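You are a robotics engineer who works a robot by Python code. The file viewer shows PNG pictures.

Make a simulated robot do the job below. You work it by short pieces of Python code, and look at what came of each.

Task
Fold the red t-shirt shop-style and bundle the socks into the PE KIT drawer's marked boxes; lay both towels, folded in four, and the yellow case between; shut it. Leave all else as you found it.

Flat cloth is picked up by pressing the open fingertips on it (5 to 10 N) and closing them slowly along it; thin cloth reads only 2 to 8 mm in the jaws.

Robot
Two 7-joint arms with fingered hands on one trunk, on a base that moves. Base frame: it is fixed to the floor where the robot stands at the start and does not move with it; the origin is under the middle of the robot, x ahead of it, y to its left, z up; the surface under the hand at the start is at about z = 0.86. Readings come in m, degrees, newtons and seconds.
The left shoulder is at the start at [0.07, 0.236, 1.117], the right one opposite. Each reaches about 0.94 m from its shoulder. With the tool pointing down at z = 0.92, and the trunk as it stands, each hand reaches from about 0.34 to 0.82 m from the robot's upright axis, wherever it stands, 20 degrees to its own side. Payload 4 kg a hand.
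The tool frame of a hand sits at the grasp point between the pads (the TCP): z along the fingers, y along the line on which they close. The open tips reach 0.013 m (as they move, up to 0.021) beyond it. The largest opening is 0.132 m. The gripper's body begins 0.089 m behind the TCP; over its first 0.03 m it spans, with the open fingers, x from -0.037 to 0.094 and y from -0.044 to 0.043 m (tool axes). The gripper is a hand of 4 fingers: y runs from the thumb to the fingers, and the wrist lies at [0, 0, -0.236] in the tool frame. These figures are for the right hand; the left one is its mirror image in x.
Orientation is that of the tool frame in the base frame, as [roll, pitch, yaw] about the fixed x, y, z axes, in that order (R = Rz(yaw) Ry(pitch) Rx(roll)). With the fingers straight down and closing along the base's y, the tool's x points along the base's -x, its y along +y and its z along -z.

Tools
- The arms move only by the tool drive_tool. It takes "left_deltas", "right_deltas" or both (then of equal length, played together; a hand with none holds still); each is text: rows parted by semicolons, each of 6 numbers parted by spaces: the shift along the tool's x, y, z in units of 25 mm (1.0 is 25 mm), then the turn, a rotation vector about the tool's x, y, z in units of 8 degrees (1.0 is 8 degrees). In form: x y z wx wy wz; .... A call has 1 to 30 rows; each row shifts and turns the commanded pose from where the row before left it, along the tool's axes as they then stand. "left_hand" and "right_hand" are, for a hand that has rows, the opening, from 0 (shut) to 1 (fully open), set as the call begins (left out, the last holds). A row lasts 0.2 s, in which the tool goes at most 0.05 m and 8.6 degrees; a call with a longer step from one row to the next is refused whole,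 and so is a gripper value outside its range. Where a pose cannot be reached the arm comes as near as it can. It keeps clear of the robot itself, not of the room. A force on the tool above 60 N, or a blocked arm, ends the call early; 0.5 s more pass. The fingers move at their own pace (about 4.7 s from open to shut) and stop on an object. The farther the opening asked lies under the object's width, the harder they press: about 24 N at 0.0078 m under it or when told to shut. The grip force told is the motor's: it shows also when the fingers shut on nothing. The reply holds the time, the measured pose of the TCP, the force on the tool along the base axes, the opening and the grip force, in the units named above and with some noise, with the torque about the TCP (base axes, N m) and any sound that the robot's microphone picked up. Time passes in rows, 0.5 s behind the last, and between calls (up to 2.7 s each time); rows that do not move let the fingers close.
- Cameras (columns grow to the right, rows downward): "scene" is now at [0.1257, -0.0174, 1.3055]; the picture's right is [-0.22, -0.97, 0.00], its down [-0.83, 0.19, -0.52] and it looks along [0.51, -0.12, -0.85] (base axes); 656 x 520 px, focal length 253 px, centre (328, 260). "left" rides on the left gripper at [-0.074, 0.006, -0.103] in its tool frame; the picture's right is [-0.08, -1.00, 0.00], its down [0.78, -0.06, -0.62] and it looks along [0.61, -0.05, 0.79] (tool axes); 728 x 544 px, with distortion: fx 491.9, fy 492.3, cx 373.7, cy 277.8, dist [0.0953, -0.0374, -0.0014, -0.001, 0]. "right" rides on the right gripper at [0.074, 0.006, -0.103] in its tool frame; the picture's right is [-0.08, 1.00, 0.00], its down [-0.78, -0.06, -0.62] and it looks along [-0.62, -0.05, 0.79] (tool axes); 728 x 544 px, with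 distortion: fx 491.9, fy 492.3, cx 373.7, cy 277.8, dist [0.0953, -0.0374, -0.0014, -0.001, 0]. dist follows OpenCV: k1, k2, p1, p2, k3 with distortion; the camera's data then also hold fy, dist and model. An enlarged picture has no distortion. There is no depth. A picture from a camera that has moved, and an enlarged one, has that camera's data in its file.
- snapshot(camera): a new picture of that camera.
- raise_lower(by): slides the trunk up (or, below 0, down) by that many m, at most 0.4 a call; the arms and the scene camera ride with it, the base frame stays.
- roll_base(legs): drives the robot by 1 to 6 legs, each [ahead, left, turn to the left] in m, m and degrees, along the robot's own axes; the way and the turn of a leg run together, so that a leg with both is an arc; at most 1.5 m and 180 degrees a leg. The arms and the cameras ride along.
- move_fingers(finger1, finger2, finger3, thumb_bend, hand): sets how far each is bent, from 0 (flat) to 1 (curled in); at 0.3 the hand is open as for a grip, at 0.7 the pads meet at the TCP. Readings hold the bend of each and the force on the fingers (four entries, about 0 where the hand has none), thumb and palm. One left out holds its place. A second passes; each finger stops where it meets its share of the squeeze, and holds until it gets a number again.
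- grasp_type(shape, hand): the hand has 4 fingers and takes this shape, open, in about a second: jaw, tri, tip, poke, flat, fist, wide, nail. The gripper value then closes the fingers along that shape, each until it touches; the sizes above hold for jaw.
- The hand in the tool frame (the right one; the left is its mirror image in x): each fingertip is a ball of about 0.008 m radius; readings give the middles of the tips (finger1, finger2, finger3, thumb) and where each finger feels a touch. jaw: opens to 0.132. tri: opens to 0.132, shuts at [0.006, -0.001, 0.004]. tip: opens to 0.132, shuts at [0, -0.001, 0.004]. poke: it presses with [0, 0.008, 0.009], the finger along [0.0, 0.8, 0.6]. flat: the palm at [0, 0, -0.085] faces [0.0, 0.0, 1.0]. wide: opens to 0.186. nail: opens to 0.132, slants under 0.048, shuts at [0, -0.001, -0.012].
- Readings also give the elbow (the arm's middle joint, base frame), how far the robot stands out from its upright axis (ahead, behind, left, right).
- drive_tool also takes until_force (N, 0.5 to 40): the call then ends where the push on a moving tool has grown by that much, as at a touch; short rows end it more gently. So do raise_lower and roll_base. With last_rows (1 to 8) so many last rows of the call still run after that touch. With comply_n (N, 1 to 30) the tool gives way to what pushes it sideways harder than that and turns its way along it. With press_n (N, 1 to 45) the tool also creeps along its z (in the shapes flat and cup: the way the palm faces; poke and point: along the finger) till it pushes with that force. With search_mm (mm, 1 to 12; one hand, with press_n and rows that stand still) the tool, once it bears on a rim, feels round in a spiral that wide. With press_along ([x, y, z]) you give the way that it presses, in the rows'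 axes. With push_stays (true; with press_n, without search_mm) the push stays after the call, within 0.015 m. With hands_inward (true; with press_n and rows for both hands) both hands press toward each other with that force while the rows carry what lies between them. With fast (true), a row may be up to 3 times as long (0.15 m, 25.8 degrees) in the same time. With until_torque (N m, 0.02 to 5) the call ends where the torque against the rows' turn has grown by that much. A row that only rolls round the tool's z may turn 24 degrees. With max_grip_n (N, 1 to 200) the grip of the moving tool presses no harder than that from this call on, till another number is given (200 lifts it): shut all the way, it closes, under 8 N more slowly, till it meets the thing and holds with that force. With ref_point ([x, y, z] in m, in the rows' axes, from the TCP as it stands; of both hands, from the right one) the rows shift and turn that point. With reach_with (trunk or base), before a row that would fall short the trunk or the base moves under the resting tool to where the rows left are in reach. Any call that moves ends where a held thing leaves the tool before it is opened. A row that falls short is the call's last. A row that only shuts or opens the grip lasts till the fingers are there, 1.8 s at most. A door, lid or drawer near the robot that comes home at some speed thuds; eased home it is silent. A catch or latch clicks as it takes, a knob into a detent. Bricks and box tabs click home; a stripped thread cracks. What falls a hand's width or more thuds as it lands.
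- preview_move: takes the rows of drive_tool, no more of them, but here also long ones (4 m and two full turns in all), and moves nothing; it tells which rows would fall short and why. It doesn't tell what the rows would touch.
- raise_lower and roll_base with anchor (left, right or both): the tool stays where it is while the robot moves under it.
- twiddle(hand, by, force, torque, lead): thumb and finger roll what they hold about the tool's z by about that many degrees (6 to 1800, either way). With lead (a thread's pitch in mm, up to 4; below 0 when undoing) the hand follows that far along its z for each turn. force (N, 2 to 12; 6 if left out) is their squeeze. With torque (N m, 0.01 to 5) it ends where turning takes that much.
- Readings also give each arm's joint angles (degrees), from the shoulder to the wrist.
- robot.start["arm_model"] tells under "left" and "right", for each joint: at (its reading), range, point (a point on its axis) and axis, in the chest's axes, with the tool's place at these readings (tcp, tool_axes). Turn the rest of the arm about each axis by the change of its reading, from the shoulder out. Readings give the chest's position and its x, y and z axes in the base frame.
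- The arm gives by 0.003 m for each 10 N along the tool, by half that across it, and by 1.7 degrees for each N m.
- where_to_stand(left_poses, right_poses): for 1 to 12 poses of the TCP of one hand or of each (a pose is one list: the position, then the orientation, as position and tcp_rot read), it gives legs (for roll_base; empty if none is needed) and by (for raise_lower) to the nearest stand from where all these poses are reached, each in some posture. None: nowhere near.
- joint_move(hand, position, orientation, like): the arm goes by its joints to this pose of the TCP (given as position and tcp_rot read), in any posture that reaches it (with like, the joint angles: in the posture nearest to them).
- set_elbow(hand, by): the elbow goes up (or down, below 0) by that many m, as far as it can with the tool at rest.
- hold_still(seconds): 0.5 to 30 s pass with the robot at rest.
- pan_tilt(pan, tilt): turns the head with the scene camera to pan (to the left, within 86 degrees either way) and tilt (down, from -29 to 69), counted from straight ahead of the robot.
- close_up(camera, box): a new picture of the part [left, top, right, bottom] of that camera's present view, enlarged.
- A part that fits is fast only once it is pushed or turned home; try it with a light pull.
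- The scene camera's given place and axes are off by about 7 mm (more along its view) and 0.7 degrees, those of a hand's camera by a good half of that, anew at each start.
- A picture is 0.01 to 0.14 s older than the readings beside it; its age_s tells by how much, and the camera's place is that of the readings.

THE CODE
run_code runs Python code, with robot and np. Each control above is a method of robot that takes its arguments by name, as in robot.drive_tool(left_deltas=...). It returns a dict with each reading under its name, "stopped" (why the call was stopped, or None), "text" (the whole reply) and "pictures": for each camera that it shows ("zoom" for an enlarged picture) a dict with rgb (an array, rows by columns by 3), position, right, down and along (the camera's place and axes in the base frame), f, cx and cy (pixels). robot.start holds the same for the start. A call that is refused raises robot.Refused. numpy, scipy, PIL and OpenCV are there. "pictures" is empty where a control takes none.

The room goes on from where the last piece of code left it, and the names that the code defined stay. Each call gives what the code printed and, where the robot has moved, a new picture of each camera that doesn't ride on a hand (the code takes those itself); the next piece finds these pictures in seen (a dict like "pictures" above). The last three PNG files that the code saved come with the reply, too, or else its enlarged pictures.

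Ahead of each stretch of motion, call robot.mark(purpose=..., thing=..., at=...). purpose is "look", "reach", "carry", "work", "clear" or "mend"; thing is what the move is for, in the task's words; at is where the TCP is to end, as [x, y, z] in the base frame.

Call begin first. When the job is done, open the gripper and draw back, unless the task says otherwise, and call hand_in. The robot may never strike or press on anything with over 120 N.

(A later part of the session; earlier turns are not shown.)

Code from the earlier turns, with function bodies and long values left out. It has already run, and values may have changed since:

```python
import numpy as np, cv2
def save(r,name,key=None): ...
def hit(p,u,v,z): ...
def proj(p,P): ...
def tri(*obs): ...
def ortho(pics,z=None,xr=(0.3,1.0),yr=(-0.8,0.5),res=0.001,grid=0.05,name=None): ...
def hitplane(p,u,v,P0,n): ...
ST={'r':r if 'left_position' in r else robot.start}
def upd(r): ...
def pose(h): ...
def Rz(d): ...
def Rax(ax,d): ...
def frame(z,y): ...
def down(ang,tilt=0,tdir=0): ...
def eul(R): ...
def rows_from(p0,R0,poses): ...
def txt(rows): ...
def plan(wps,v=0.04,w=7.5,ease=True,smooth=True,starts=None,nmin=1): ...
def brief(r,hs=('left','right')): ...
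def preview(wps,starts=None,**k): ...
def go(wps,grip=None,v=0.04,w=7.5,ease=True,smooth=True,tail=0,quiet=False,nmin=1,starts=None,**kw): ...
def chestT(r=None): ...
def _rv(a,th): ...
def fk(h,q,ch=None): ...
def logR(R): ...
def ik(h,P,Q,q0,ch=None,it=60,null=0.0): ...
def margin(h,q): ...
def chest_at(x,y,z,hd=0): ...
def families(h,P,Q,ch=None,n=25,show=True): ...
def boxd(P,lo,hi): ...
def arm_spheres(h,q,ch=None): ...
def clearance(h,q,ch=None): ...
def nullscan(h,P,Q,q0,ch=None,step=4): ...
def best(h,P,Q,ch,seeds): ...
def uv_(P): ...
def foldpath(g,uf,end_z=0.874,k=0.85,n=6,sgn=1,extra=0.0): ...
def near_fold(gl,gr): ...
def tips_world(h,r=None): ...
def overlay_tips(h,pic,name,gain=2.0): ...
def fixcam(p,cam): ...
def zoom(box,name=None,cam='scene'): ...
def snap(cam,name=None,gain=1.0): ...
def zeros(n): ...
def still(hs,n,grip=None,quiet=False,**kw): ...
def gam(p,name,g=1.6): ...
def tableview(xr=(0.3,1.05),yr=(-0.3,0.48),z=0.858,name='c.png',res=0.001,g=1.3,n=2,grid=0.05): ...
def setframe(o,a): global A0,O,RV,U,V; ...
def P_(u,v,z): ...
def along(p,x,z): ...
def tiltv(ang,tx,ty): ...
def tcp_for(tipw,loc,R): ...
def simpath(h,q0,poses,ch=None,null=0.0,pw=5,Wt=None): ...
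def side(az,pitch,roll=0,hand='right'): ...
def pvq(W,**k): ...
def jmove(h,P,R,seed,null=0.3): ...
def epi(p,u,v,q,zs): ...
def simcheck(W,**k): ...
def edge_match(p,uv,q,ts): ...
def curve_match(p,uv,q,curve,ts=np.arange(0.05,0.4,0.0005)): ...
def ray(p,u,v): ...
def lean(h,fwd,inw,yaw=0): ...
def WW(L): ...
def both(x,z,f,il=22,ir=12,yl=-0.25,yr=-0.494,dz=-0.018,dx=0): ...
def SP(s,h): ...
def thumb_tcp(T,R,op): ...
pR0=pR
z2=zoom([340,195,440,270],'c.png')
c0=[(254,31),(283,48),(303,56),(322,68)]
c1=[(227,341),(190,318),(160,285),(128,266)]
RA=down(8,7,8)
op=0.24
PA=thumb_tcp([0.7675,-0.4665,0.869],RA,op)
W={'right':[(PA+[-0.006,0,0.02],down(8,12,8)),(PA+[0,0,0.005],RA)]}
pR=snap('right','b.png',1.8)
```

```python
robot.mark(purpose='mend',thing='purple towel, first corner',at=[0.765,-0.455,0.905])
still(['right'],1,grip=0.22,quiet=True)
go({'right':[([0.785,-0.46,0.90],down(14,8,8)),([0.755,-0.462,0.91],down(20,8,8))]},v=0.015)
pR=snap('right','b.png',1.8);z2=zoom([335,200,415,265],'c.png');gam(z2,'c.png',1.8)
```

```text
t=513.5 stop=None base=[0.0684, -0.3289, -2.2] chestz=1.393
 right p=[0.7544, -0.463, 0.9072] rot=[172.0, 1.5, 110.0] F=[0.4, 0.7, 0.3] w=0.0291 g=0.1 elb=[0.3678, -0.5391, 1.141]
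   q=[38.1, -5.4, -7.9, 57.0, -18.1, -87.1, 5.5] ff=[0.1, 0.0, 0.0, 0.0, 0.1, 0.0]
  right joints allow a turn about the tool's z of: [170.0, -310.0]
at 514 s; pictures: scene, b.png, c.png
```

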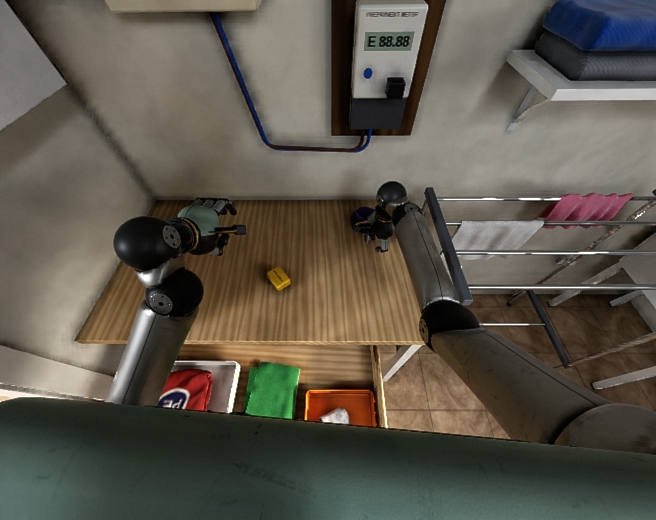

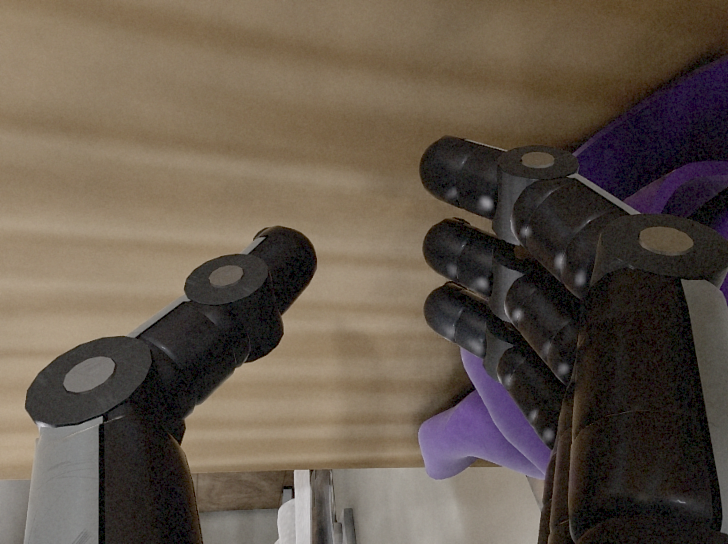

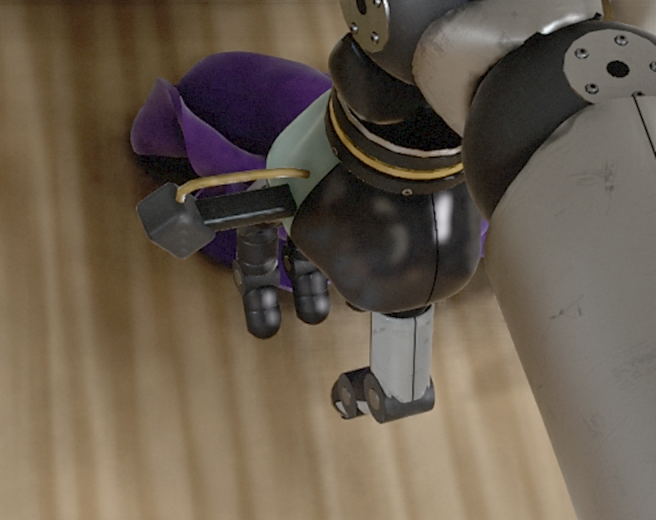

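```python
robot.mark(purpose='look',thing='purple towel',at=[0.78,-0.53,0.98])
go({'right':[([0.78,-0.535,0.98],down(15,30,15))]},v=0.03)
pR=snap('right','b.png',1.9);z2=zoom([335,195,415,260],'c.png');gam(z2,'c.png',1.9)
```

```text
t=514.9 stop=None base=[0.0684, -0.3289, -2.2] chestz=1.393
 right p=[0.7794, -0.535, 0.9803] rot=[150.4, 0.0, 104.9] F=[0.7, 0.9, 0.2] w=0.0291 g=0.0 elb=[0.319, -0.551, 1.1021]
   q=[27.9, -4.4, 6.5, 81.2, -23.8, -80.0, 2.0] ff=[0.0, 0.0, 0.1, 0.0, 0.1, 0.1]
  right joints allow a turn about the tool's z of: [110.0, -310.0]
at 515 s; pictures: scene, b.png, c.png
```

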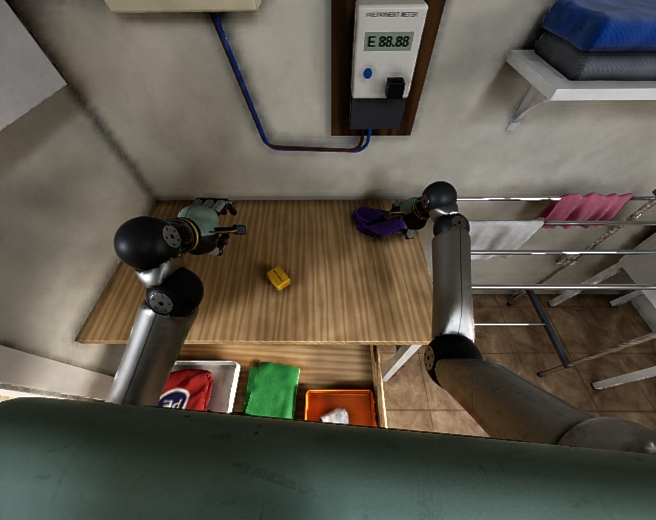

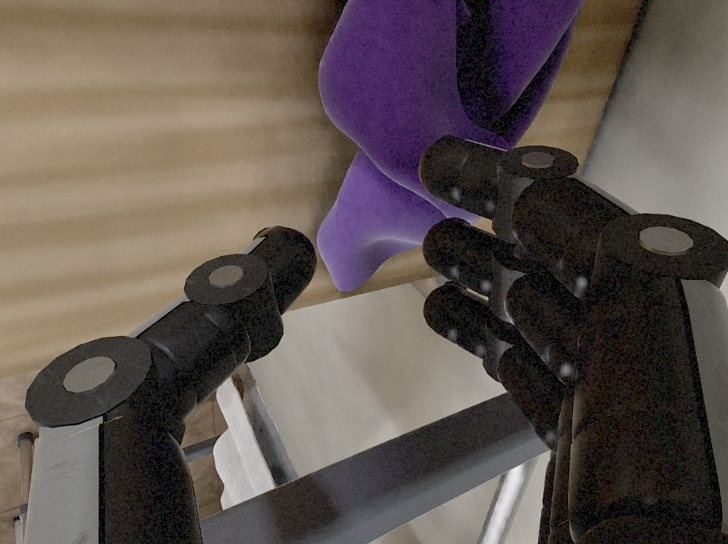

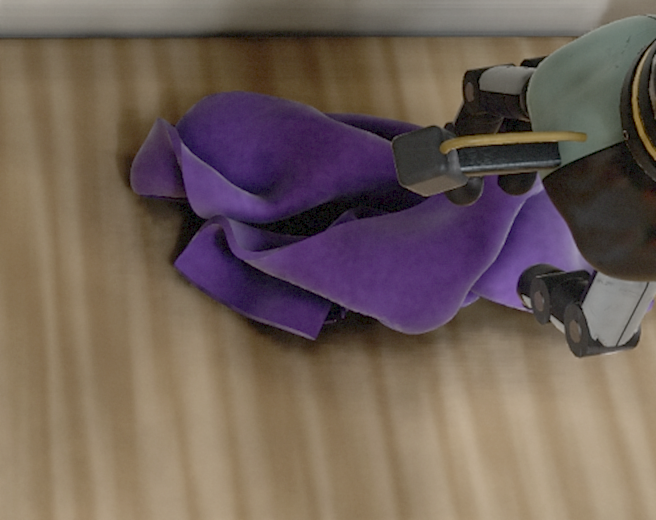

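```python
z3=zoom([348,210,384,240],'c.png');gam(z3,'c.png',2.2)
for uv in ((175,263),(315,338),(218,218),(133,192),(160,119)):print(uv,np.round(hit(z2,*uv,0.865),3),np.round(hit(z2,*uv,0.88),3))
```

```text
(175, 263) [ 0.857 -0.401  0.865] [ 0.843 -0.399  0.88 ]
(315, 338) [ 0.814 -0.465  0.865] [ 0.801 -0.462  0.88 ]
(218, 218) [ 0.887 -0.422  0.865] [ 0.873 -0.42   0.88 ]
(133, 192) [ 0.903 -0.381  0.865] [ 0.888 -0.38   0.88 ]
(160, 119) [ 0.954 -0.394  0.865] [ 0.938 -0.393  0.88 ]
at 515 s; pictures: c.png
```

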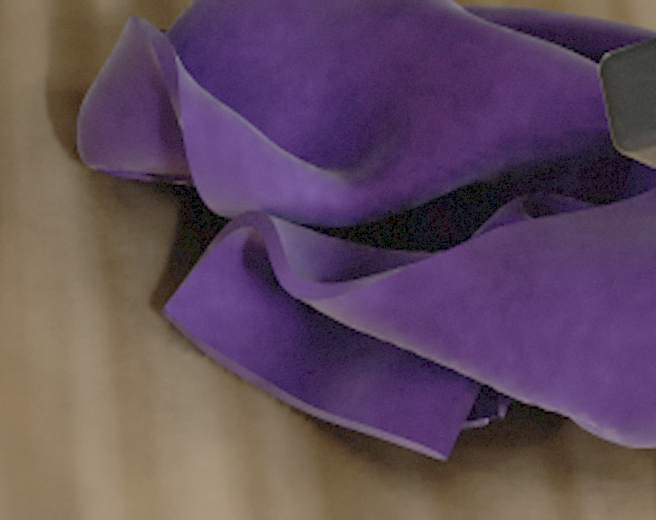

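```python
qr=np.array(ST['r']['right_joint angles'])
for zc in (1.393,1.3,1.22):
  for bx in (0.068,0.10):
    for fw in (5,12,20):
        R=tiltv(-82,fw,-7)
        q,e,pts=ik('right',[0.852,-0.408,0.878],R,[40,0,-10,50,0,-70,90],ch=chest_at(bx,-0.329,zc,-2.2),null=0.2,it=100)
        print(zc,bx,fw,np.round(q),round(e,3),np.round(pts[3],2))
```

```text
1.393 0.068 5 [ 66. -17. -16.   2.   0. -66. 100.] 0.074 [ 0.45 -0.47  1.29]
1.393 0.068 12 [ 65. -17. -20.   2.  -0. -59. 103.] 0.05 [ 0.44 -0.47  1.28]
1.393 0.068 20 [ 64. -17. -24.   2.  -0. -50. 107.] 0.026 [ 0.44 -0.47  1.27]
1.393 0.1 5 [ 65. -17. -17.   2.   0. -65. 101.] 0.045 [ 0.48 -0.47  1.28]
1.393 0.1 12 [ 64. -17. -20.   2.  -0. -58. 104.] 0.022 [ 0.47 -0.47  1.28]
1.393 0.1 20 [ 53. -13. -27.  23.   1. -60. 107.] 0.0 [ 0.45 -0.49  1.21]
1.3 0.068 5 [ 73. -17. -14.   2.   0. -73.  99.] 0.045 [ 0.46 -0.47  1.23]
1.3 0.068 12 [ 62. -14. -19.  22.   1. -76. 101.] 0.022 [ 0.44 -0.48  1.17]
1.3 0.068 20 [ 59. -12. -24.  28.  -0. -70. 105.] 0.0 [ 0.43 -0.49  1.15]
1.3 0.1 5 [ 63. -15. -17.  22.   0. -83. 100.] 0.017 [ 0.47 -0.48  1.17]
1.3 0.1 12 [ 58. -13. -20.  31.   0. -80. 102.] 0.0 [ 0.46 -0.49  1.15]
1.3 0.1 20 [ 48. -10. -26.  48.   7. -79.  99.] 0.0 [ 0.44 -0.51  1.1 ]
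1.22 0.068 5 [ 68. -15. -15.  24.   0. -90.  98.] 0.032 [ 0.45 -0.48  1.13]
1.22 0.068 12 [ 75. -16. -15.  10.  -0. -76. 100.] 0.001 [ 0.46 -0.48  1.16]
1.22 0.068 20 [ 58. -11. -22.  42.   5. -83.  98.] 0.0 [ 0.43 -0.5   1.07]
1.22 0.1 5 [ 70. -15. -14.  20.  -1. -88. 100.] 0.0 [ 0.49 -0.48  1.14]
1.22 0.1 12 [ 58. -13. -21.  43.   9. -92.  93.] 0.0 [ 0.46 -0.49  1.07]
1.22 0.1 20 [ 51. -10. -26.  56.  14. -90.  92.] 0.0 [ 0.44 -0.51  1.03]
at 515 s; pictures: none, as the robot has not moved
```

```python
RC=down(-60,16,-15)
W={'right':[([0.80,-0.405,1.02],down(-60,26,-10))]}
simcheck(W,v=0.03)
robot.mark(purpose='reach',thing='purple towel, first corner',at=[0.853,-0.408,0.88])
go(W,grip={'right':0.3},v=0.03,quiet=True)
r=upd(robot.roll_base(legs=[[0.03,0,0]]))
r=upd(robot.raise_lower(by=-0.085));brief(r,['right'])
pR=snap('right','b.png',1.9);z2=zoom([335,180,415,245],'c.png');gam(z2,'c.png',1.9)
```

```text
right end q [ 41.  -8. -28.  67.  26. -85.  61.] elbow [ 0.38 -0.51  1.15] min margin 15 clear 0.102 rack
every row is in reach
t=520.7 stop=None base=[0.0975, -0.3334, -2.1] chestz=1.308
 right p=[0.8298, -0.4059, 0.9357] rot=[162.3, -19.8, 33.2] F=[0.1, 0.9, 0.4] w=0.0393 g=0.0 elb=[0.405, -0.516, 1.0679]
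   q=[41.0, -7.7, -29.3, 67.7, 29.3, -85.4, 57.9] ff=[0.0, 0.1, 0.1, 0.1, 0.0, 0.0]
at 521 s; pictures: scene, b.png, c.png
```

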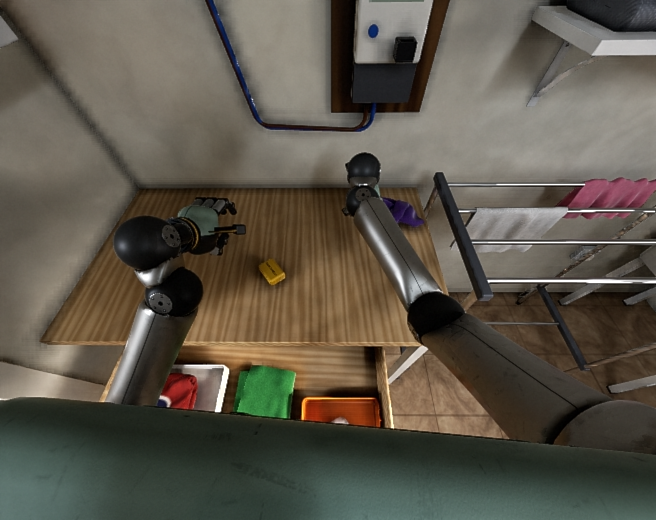

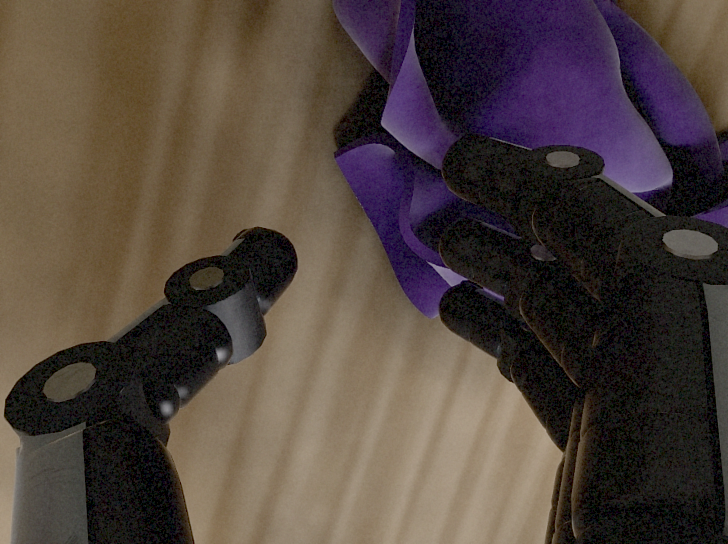

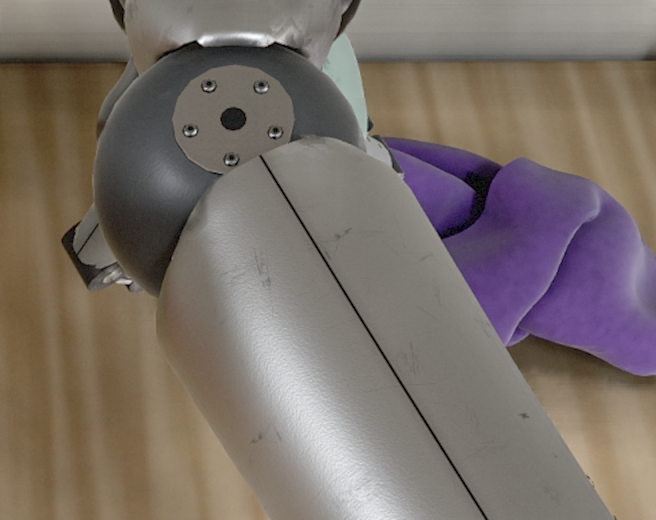

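```python
print('C',tri((pR,335,154),(z3,166,308)))
print('A',tri((pR,430,317),(z3,445,459)))
print('arch',tri((pR,395,143),(z3,252,215)), tri((pR,410,250),(z3,300,290)))
print('other',tri((pR,383,124),(z3,178,57)))
print(tips_world('right'))
z1=zoom([300,60,480,330],'b.png','right');gam(z1,'b.png',2.2)
```

```text
C (array([ 0.8549, -0.4005,  0.8667]), [0.0001, 0.0001])
A (array([ 0.8079, -0.4631,  0.8703]), [0.0005, 0.0005])
arch (array([ 0.8658, -0.4169,  0.887 ]), [0.0021, 0.0021]) (array([ 0.8338, -0.4291,  0.8984]), [0.0013, 0.0013])
other (array([ 0.8627, -0.3956,  0.9406]), [0.0009, 0.0009])
[[ 0.8629 -0.4181  0.9468]
 [ 0.8438 -0.4294  0.9385]
 [ 0.826  -0.4414  0.9312]
 [ 0.8188 -0.3813  0.9239]]
at 521 s; pictures: b.png
```

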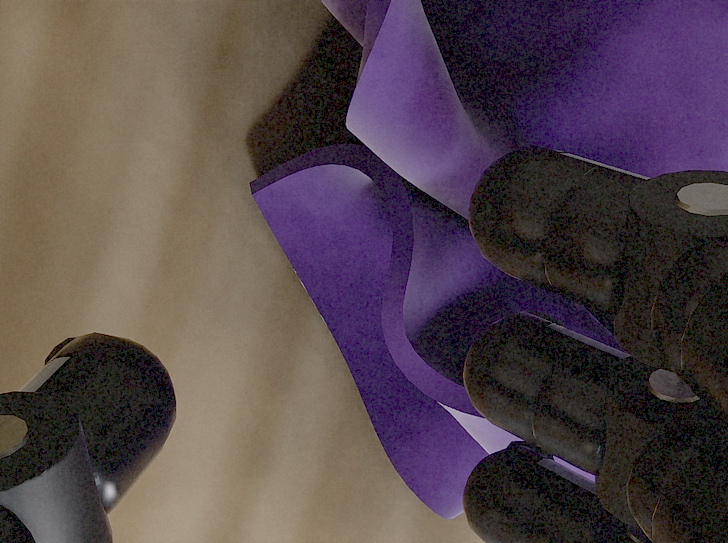

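```python
az=-66;u=np.array([np.cos(np.radians(az)),np.sin(np.radians(az)),0]);op=0.16
RC=tiltv(az,14,-6)
C=np.array([0.855,-0.4005,0.869])
T1=C-0.013*u+np.array([-0.003,0,0])
P1=thumb_tcp(T1,RC,op);print(P1)
W={'right':[(P1-0.032*u+[0,0,0.035],tiltv(az,20,-8)),(P1-0.028*u+[0,0,0.010],RC),(P1+[0,0,0.006],RC)]}
simcheck(W,v=0.02)
go(W,grip={'right':op},v=0.012)
pR=snap('right','b.png',2.1);print(tips_world('right'))
```

```text
[ 0.8531 -0.4066  0.8788]
right end q [ 56. -15. -18.  32.  18. -77.  69.] elbow [ 0.45 -0.48  1.15] min margin 6 clear 0.078 back
every row is in reach
t=523.7 stop=None base=[0.0974, -0.3334, -2.1] chestz=1.308
 right p=[0.8534, -0.4067, 0.8836] rot=[168.6, -10.3, 25.1] F=[-0.4, 1.1, 0.6] w=0.0213 g=0.1 elb=[0.4499, -0.477, 1.1418]
   q=[54.9, -15.5, -18.0, 33.9, 22.4, -78.0, 64.8] ff=[0.1, 0.0, 0.0, 0.0, 0.0, 0.0]
  right joints allow a turn about the tool's z of: [80.0, -300.0]
[[ 0.8826 -0.4152  0.8863]
 [ 0.8616 -0.4244  0.8807]
 [ 0.8407 -0.4327  0.8778]
 [ 0.8469 -0.3889  0.876 ]]
at 524 s; pictures: scene, b.png
```

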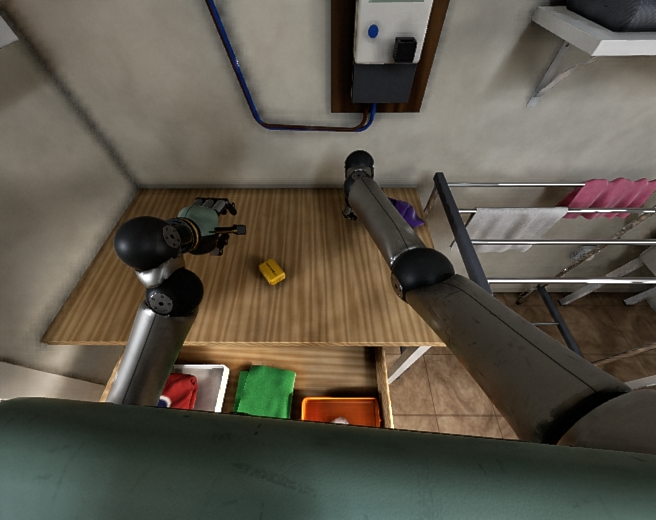

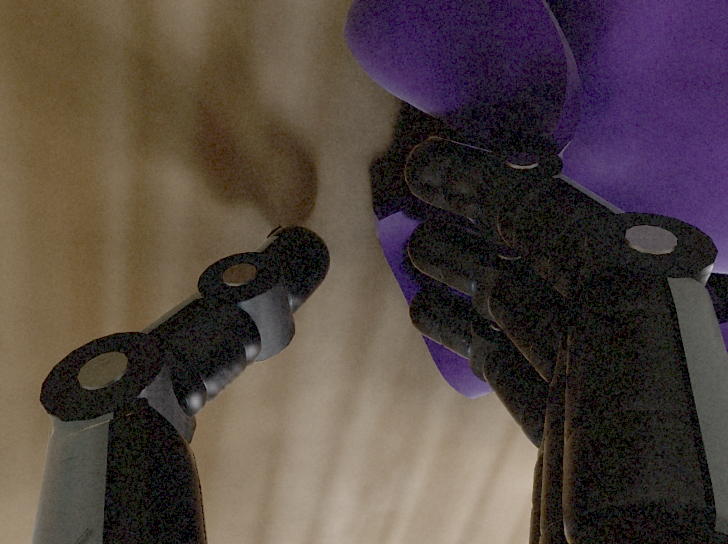

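```python
for z in (0.865,0.87,0.875):print(z,np.round(hit(pR,377,220,z),4),np.round(hit(pR,410,305,z),4),np.round(hit(pR,440,370,z),4),np.round(hit(pR,402,212,z+0.005),4))
z1=zoom([330,150,500,330],'b.png','right');gam(z1,'b.png',2.4)
```

```text
0.865 [ 0.86  -0.411  0.865] [ 0.8356 -0.4307  0.865 ] [ 0.8136 -0.4503  0.865 ] [ 0.8655 -0.4157  0.87  ]
0.87 [ 0.8615 -0.4096  0.87  ] [ 0.8379 -0.4285  0.87  ] [ 0.8168 -0.4473  0.87  ] [ 0.8668 -0.414   0.875 ]
0.875 [ 0.8629 -0.4081  0.875 ] [ 0.8403 -0.4262  0.875 ] [ 0.82   -0.4444  0.875 ] [ 0.8681 -0.4122  0.88  ]
at 524 s; pictures: b.png
```

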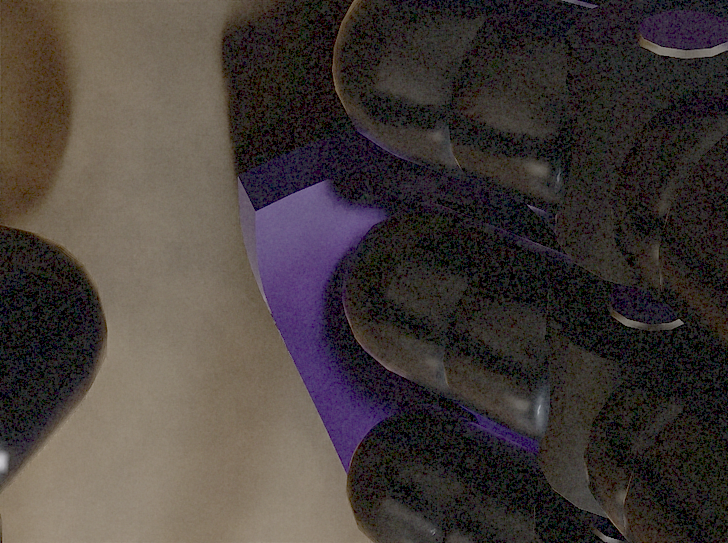

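```python
p,_=pose('right');u2=np.array([0.17,-0.985,0])
go({'right':[(p+0.006*u2+[0,0,0.003],RC),(p+0.014*u2+[0,0,0.001],RC)]},v=0.008)
pR=snap('right','a.png',2.1);print(tips_world('right'))
z1=zoom([310,150,500,330],'b.png','right');gam(z1,'b.png',2.4)
```

```text
t=524.7 stop=None base=[0.0974, -0.3334, -2.1] chestz=1.308
 right p=[0.8554, -0.4208, 0.8853] rot=[168.6, -10.4, 25.1] F=[-0.2, 1.2, 0.6] w=0.0213 g=0.0 elb=[0.4501, -0.4841, 1.1368]
   q=[54.2, -14.2, -17.6, 35.8, 22.4, -78.7, 63.6] ff=[0.0, 0.0, 0.0, 0.0, 0.0, 0.0]
  right joints allow a turn about the tool's z of: [130.0, -300.0]
[[ 0.8846 -0.4293  0.888 ]
 [ 0.8636 -0.4385  0.8824]
 [ 0.8427 -0.4468  0.8795]
 [ 0.8489 -0.403   0.8777]]
at 525 s; pictures: scene, a.png, b.png
```

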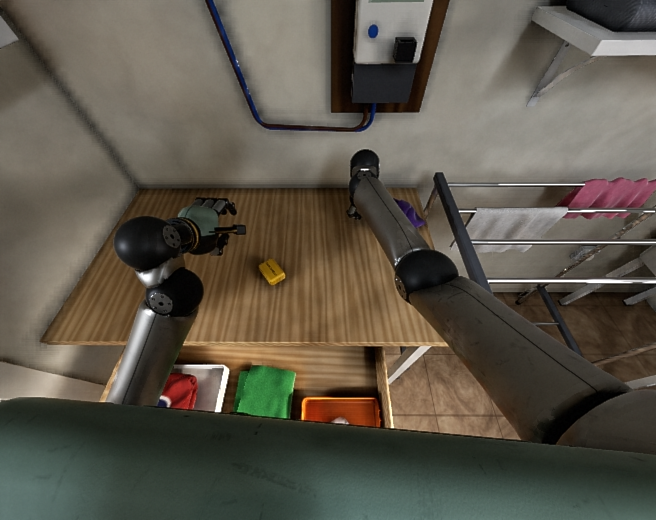

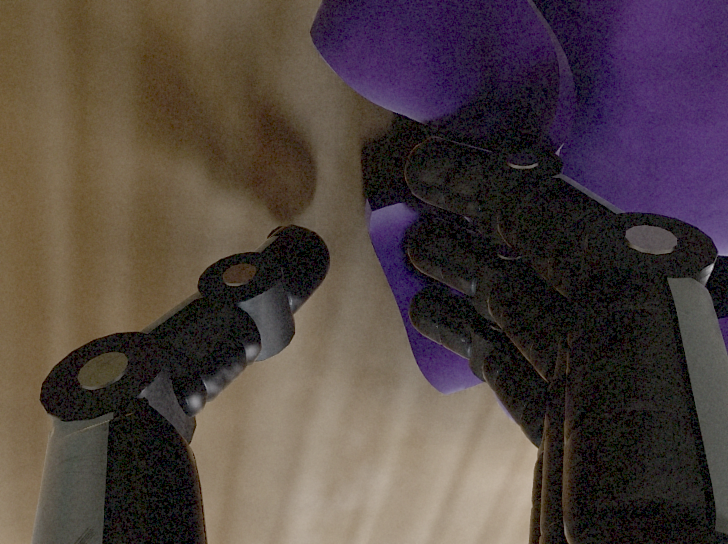

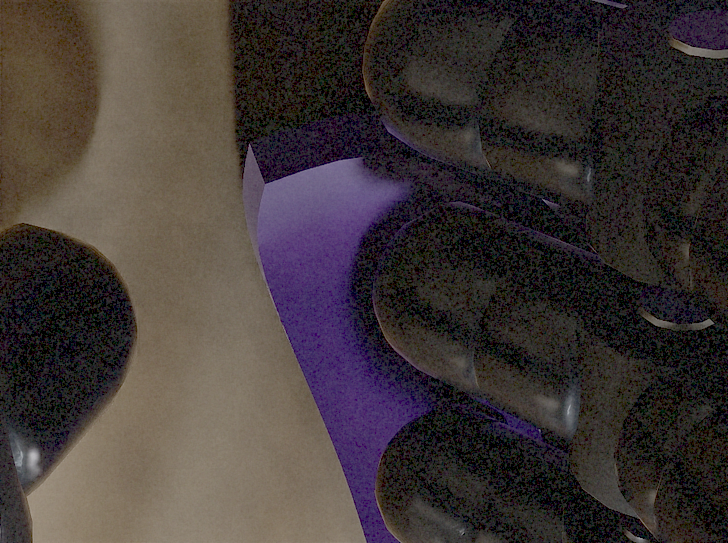

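```python
robot.mark(purpose='work',thing='purple towel: draw its corner out',at=[0.81,-0.365,0.88])
RC2=tiltv(az,10,1)
p,_=pose('right')
go({'right':[(p+[0,0,-0.003],RC2)]},v=0.01,quiet=True)
still(['right'],4,press_n=4)
print(tips_world('right'))
p,_=pose('right')
r=go({'right':[(p+[-0.045,0.055,0],RC2)]},v=0.01,press_n=4)
pR=snap('right','b.png',2.1);print(tips_world('right'))
```

```text
t=527.0 stop=None base=[0.0974, -0.3334, -2.1] chestz=1.308
 right p=[0.8558, -0.421, 0.8803] rot=[177.1, -9.4, 24.2] F=[0.7, 1.1, 2.4] w=0.0213 g=0.1 elb=[0.463, -0.4888, 1.1579]
   q=[58.2, -14.5, -6.1, 29.0, 16.3, -77.9, 63.0] ff=[0.1, 0.1, 0.1, 0.0, 0.1, 0.1]
  left_mean force: [-0.45, 3.68, -0.17] | right_mean force: [0.38, 1.29, 2.61] | right joints allow a turn about the tool's z of: [120.0, -280.0]
[[ 0.8853 -0.4278  0.8796]
 [ 0.8639 -0.4381  0.8746]
 [ 0.8432 -0.4477  0.8724]
 [ 0.8487 -0.4025  0.8755]]
t=529.2 stop=None base=[0.0974, -0.3334, -2.1] chestz=1.308
 right p=[0.8117, -0.3672, 0.8795] rot=[176.4, -9.4, 24.4] F=[1.7, -0.9, 6.9] w=0.0205 g=0.0 elb=[0.427, -0.4681, 1.1102]
   q=[48.0, -17.1, -16.3, 45.5, 24.9, -85.5, 62.2] ff=[0.1, 0.0, 0.0, 0.1, 0.0, 0.1]
  right joints allow a turn about the tool's z of: [10.0, -320.0]
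[[ 0.8412 -0.3749  0.879 ]
 [ 0.8198 -0.3844  0.8741]
 [ 0.7992 -0.394   0.8718]
 [ 0.8046 -0.3488  0.8745]]
at 529 s; pictures: scene, b.png
```

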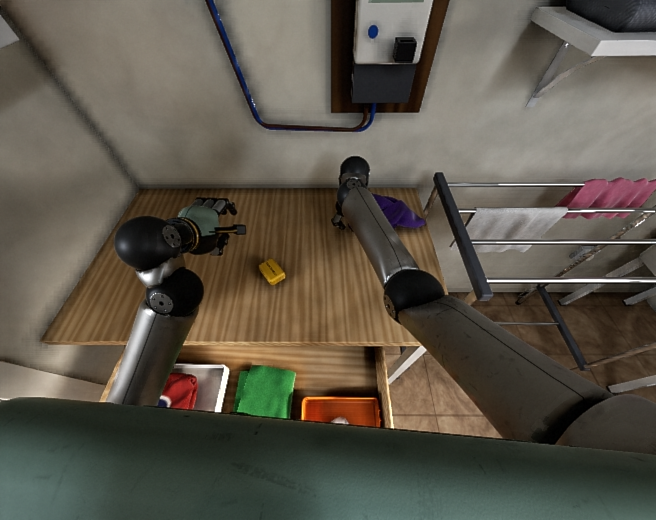

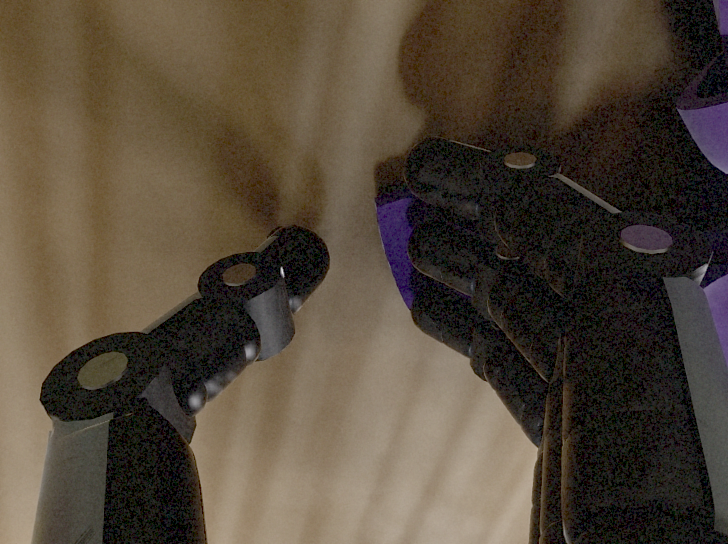

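```python
print(hit(pR,376,199,0.868))
robot.mark(purpose='reach',thing='purple towel, first corner',at=[0.817,-0.38,0.878])
p,_=pose('right')
go({'right':[(p+[0,0,0.012],RC2),(p+[-0.008,-0.012,0.03],tiltv(-72,10,-2))]},grip={'right':0.22},v=0.015)
pR=snap('right','b.png',2.1);print(tips_world('right'));z2=zoom([315,180,435,260],'c.png');gam(z2,'c.png',1.9)
```

```text
[ 0.8253 -0.3649  0.868 ]
t=530.4 stop=None base=[0.0974, -0.3334, -2.1] chestz=1.308
 right p=[0.8036, -0.3788, 0.9064] rot=[175.4, -8.9, 18.2] F=[0.3, 0.7, 0.4] w=0.0278 g=0.0 elb=[0.426, -0.4782, 1.1041]
   q=[47.4, -14.8, -22.1, 51.9, 31.0, -92.3, 65.2] ff=[0.1, 0.0, 0.0, 0.0, 0.0, 0.0]
  right joints allow a turn about the tool's z of: [40.0, -360.0]
[[ 0.8324 -0.3929  0.9055]
 [ 0.8122 -0.3999  0.9031]
 [ 0.7894 -0.4072  0.9   ]
 [ 0.797  -0.3561  0.9005]]
at 530 s; pictures: scene, b.png, c.png
```

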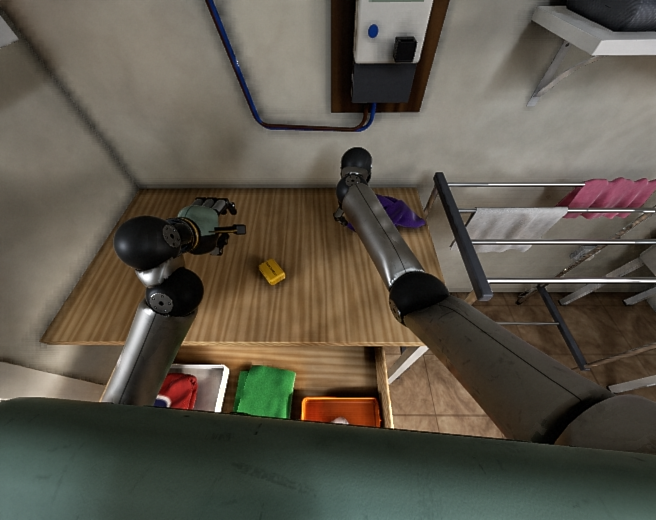

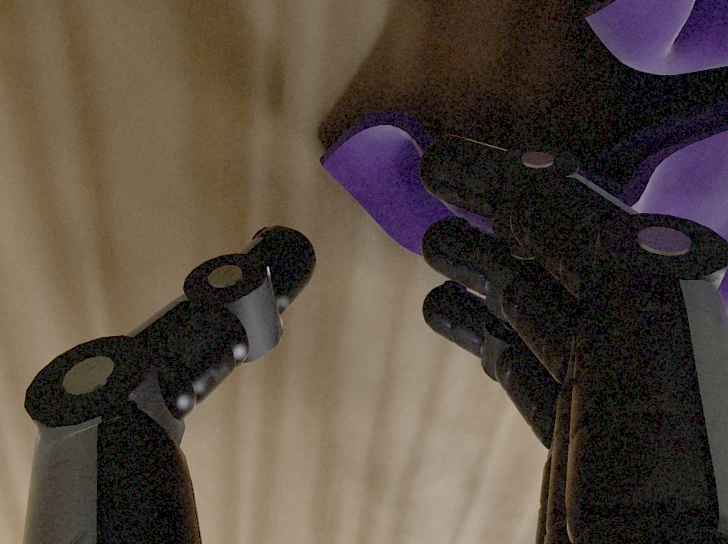

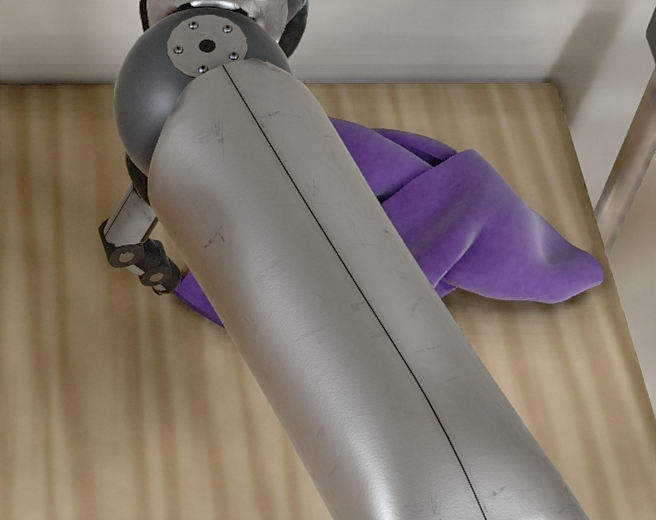

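```python
print(tri((pR,322,162),(z2,173,291)))
for uv,z in (((322,162),0.866),((375,220),0.866),((420,255),0.866),((390,115),0.885),((425,135),0.885),((470,215),0.885)):print(uv,np.round(hit(pR,*uv,z),4))
z1=zoom([300,90,520,290],'b.png','right');gam(z1,'b.png',2.4)
```

```text
(array([ 0.8159, -0.3623,  0.8658]), [0.0013, 0.0013])
(322, 162) [ 0.8159 -0.3635  0.866 ]
(375, 220) [ 0.8004 -0.3841  0.866 ]
(420, 255) [ 0.7908 -0.4026  0.866 ]
(390, 115) [ 0.8371 -0.3783  0.885 ]
(425, 135) [ 0.8341 -0.3888  0.885 ]
(470, 215) [ 0.8148 -0.4083  0.885 ]
at 530 s; pictures: b.png
```

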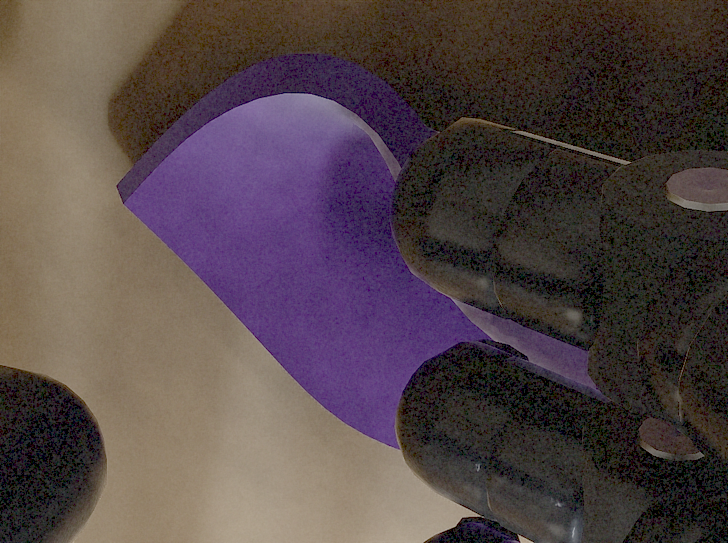

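```python
az=-88;op=0.18;RC=tiltv(az,7,-2)
P1=thumb_tcp([0.8135,-0.3515,0.869],RC,op);print(P1)
W={'right':[(P1+[0,0.006,0.016],RC),(P1+[0,0,0.005],RC)]}
simcheck(W,v=0.02)
go(W,grip={'right':op},v=0.012,quiet=True)
still(['right'],5,press_n=6)
pR=snap('right','a.png',2.1);print(tips_world('right'))
```

```text
[ 0.8135 -0.3731  0.8758]
right end q [ 55. -19. -14.  33.  30. -83.  80.] elbow [ 0.45 -0.46  1.15] min margin 3 clear 0.100 back
every row is in reach
t=532.9 stop=None base=[0.0974, -0.3334, -2.1] chestz=1.308
 right p=[0.8142, -0.373, 0.8785] rot=[177.5, -7.1, 2.2] F=[0.2, 0.2, 4.9] w=0.0231 g=0.1 elb=[0.4441, -0.456, 1.144]
   q=[54.5, -19.5, -14.8, 33.5, 32.4, -83.3, 77.7] ff=[0.0, 0.1, 0.0, 0.1, 0.1, 0.0]
  left_mean force: [-0.41, 3.8, -0.22] | right_mean force: [0.15, 0.46, 2.71] | right joints allow a turn about the tool's z of: [0.0, -320.0]
[[ 0.838  -0.3919  0.8776]
 [ 0.8158 -0.3932  0.8746]
 [ 0.7929 -0.3941  0.8707]
 [ 0.8135 -0.3514  0.8738]]
at 533 s; pictures: scene, a.png
```

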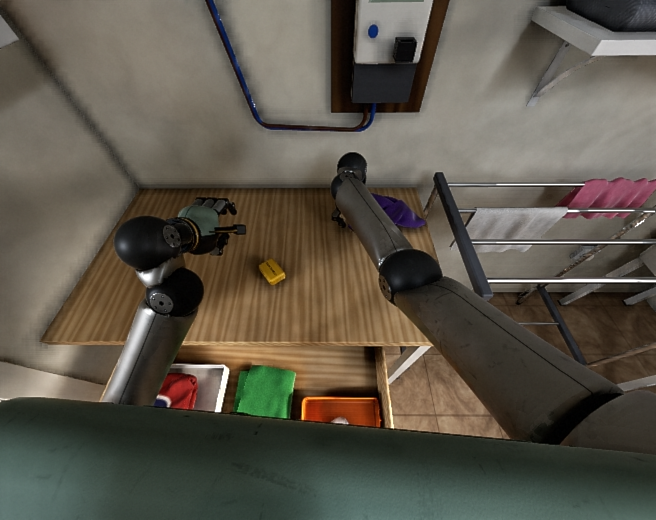

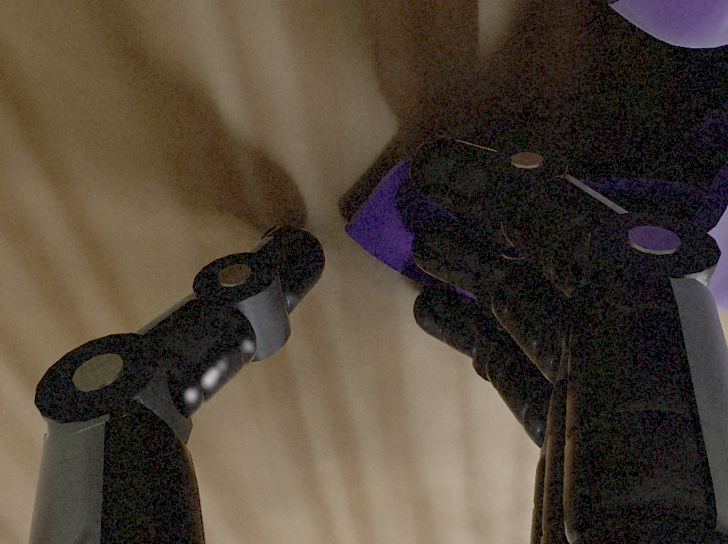

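```python
RC=tiltv(az,2,-5);p,_=pose('right')
W={'right':[(p+[0.001,0,-0.001],RC)]}
print(pvq(W))
go(W,v=0.01,w=3,press_n=6,tail=3)
print(tips_world('right'))
pR=snap('right','a.png',2.1)
still(['right'],8,grip=0,press_n=6)
pR=snap('right','b.png',2.1);print(tips_world('right'))
```

```text
every row is in reach
t=534.3 stop=None base=[0.0975, -0.3334, -2.1] chestz=1.308
 right p=[0.8161, -0.3728, 0.8766] rot=[175.3, -1.9, 2.1] F=[1.1, 0.7, 6.2] w=0.0231 g=0.1 elb=[0.474, -0.456, 1.2128]
   q=[67.7, -19.9, -11.0, 9.7, 10.7, -78.1, 97.8] ff=[0.0, 0.1, 0.1, 0.1, 3.6, 0.1]
  left_mean force: [-0.44, 3.72, -0.17] | right_mean force: [1.05, 0.91, 5.9] | right_touch: [-, -, -, [-0.0064, -0.0234, 0.0148]] | right joints allow a turn about the tool's z of: [60.0, -280.0]
[[ 0.8397 -0.3919  0.8744]
 [ 0.8173 -0.3932  0.8735]
 [ 0.7938 -0.3941  0.8714]
 [ 0.8153 -0.3519  0.8718]]
t=537.7 stop=None base=[0.0975, -0.3334, -2.1] chestz=1.308
 right p=[0.8158, -0.3721, 0.8785] rot=[175.2, -1.8, 2.1] F=[0.4, 2.3, 6.0] w=0.0000 g=23.8 elb=[0.4751, -0.4549, 1.2151]
   q=[67.9, -20.1, -11.0, 9.6, 11.2, -78.3, 97.4] ff=[0.0, 0.0, 0.0, 0.1, 0.0, 0.1]
  left_mean force: [-0.45, 3.72, -0.17] | right_mean force: [0.06, 2.28, 6.11] | right joints allow a turn about the tool's z of: [70.0, -290.0]
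[[ 0.8385 -0.3592  0.8794]
 [ 0.8162 -0.3827  0.8716]
 [ 0.7917 -0.3631  0.8785]
 [ 0.8162 -0.372   0.8779]]
at 538 s; pictures: scene, a.png, b.png
```

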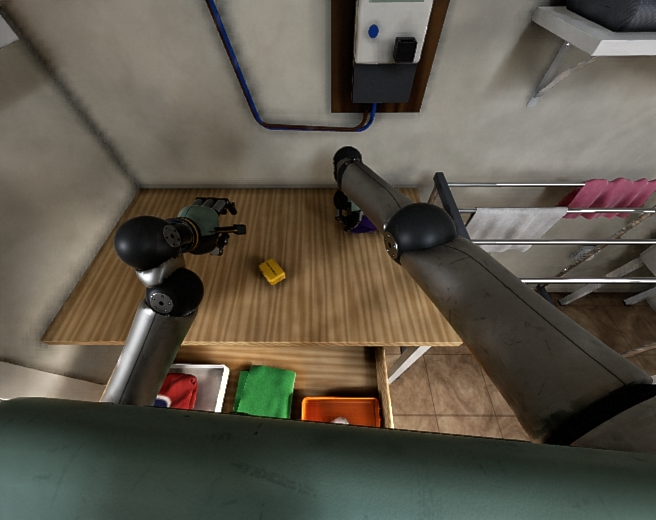

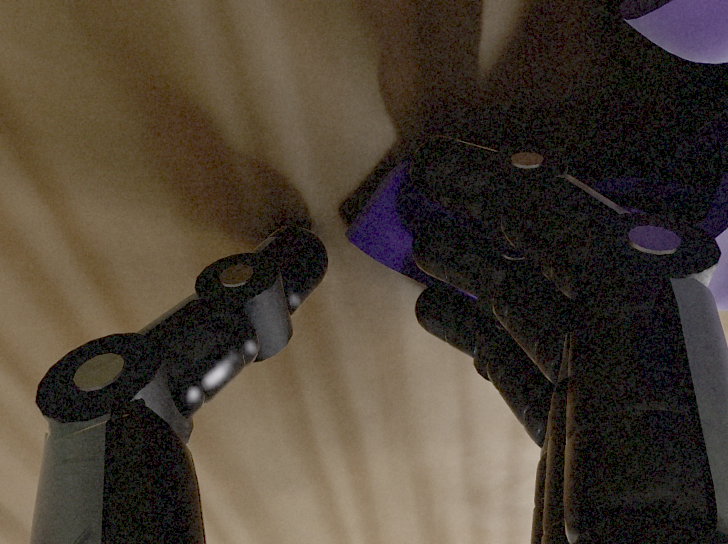

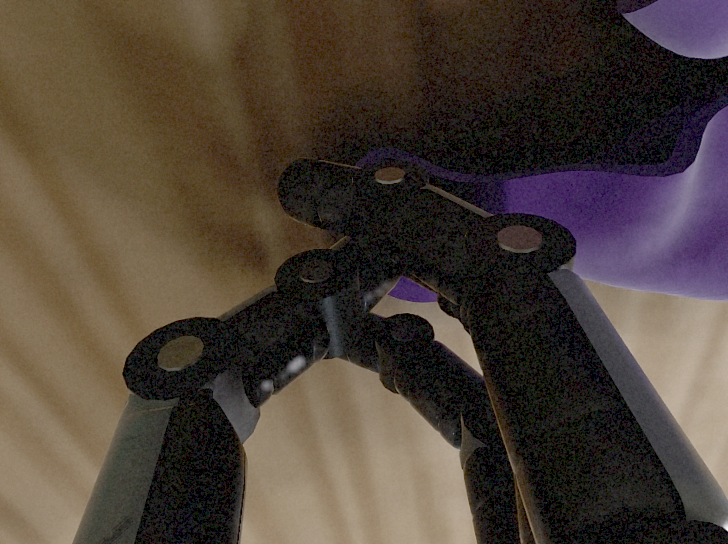

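```python
p,_=pose('right')
go({'right':[(p+[-0.008,0,0.035],tiltv(az,10,-5))]},v=0.015)
pR=snap('right','b.png',2.1);print(tips_world('right'))
```

```text
t=539.5 stop=None base=[0.0974, -0.3334, -2.1] chestz=1.308
 right p=[0.8049, -0.3728, 0.9113] rot=[174.6, -9.7, 2.1] F=[0.1, 0.6, -0.1] w=0.0000 g=21.8 elb=[0.4322, -0.493, 1.1059]
   q=[48.2, -12.3, -21.4, 52.6, -4.6, -94.1, 114.5] ff=[0.0, 0.0, 0.1, 0.0, 0.1, 0.0]
  right joints allow a turn about the tool's z of: [100.0, -350.0]
[[ 0.8278 -0.3658  0.9126]
 [ 0.8068 -0.3842  0.9042]
 [ 0.7823 -0.3687  0.9051]
 [ 0.805  -0.3715  0.9087]]
at 540 s; pictures: scene, b.png
```

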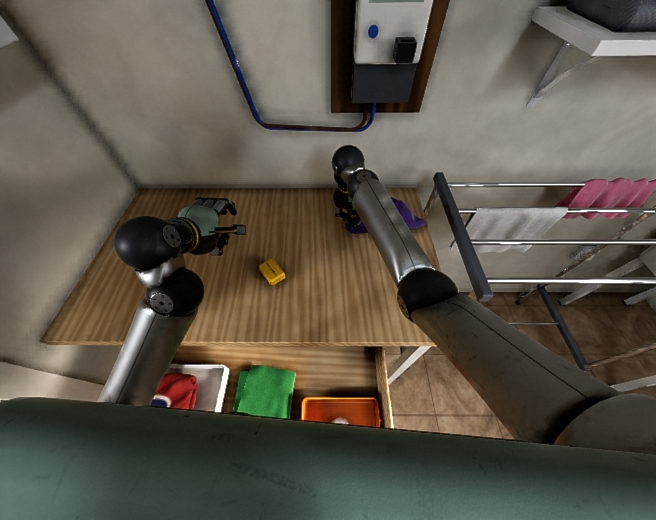

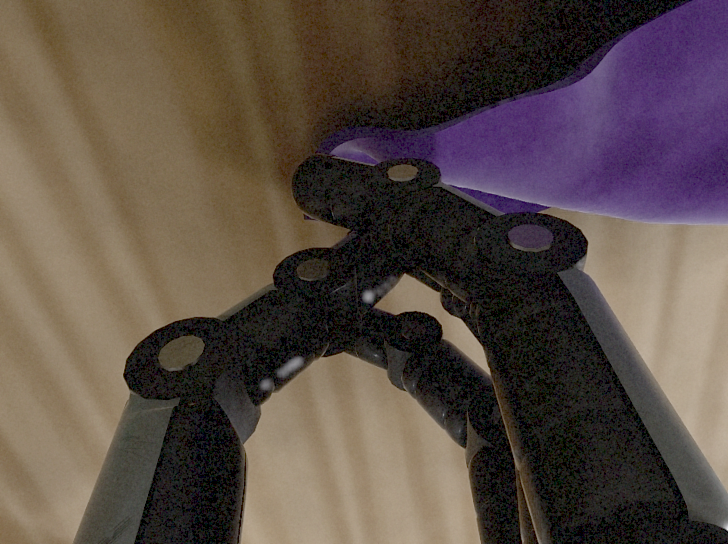

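```python
robot.mark(purpose='mend',thing='purple towel, first corner',at=[0.805,-0.37,0.88])
still(['right'],1,grip=0.42)
pR=snap('right','b.png',2.1);print(tips_world('right'))
z1=zoom([270,70,520,290],'a.png','right');gam(z1,'a.png',2.4)
z2=zoom([325,195,395,250],'c.png');gam(z2,'c.png',1.9)
```

```text
t=540.8 stop=None base=[0.0974, -0.3334, -2.1] chestz=1.308
 right p=[0.805, -0.3727, 0.9115] rot=[174.6, -9.6, 2.1] F=[0.0, 0.9, 0.0] w=0.0554 g=0.1 elb=[0.4322, -0.493, 1.1059]
   q=[48.3, -12.4, -21.4, 52.5, -4.6, -94.1, 114.5] ff=[0.0, 0.0, 0.0, 0.1, 0.0, 0.0]
  left_mean force: [-0.27, 3.46, -0.25] | right_mean force: [0.08, 0.76, 0.01] | right joints allow a turn about the tool's z of: [100.0, -350.0]
[[ 0.8295 -0.4081  0.9143]
 [ 0.807  -0.4094  0.9104]
 [ 0.7838 -0.409   0.9062]
 [ 0.8047 -0.336   0.9039]]
at 541 s; pictures: scene, b.png, a.png, c.png
```

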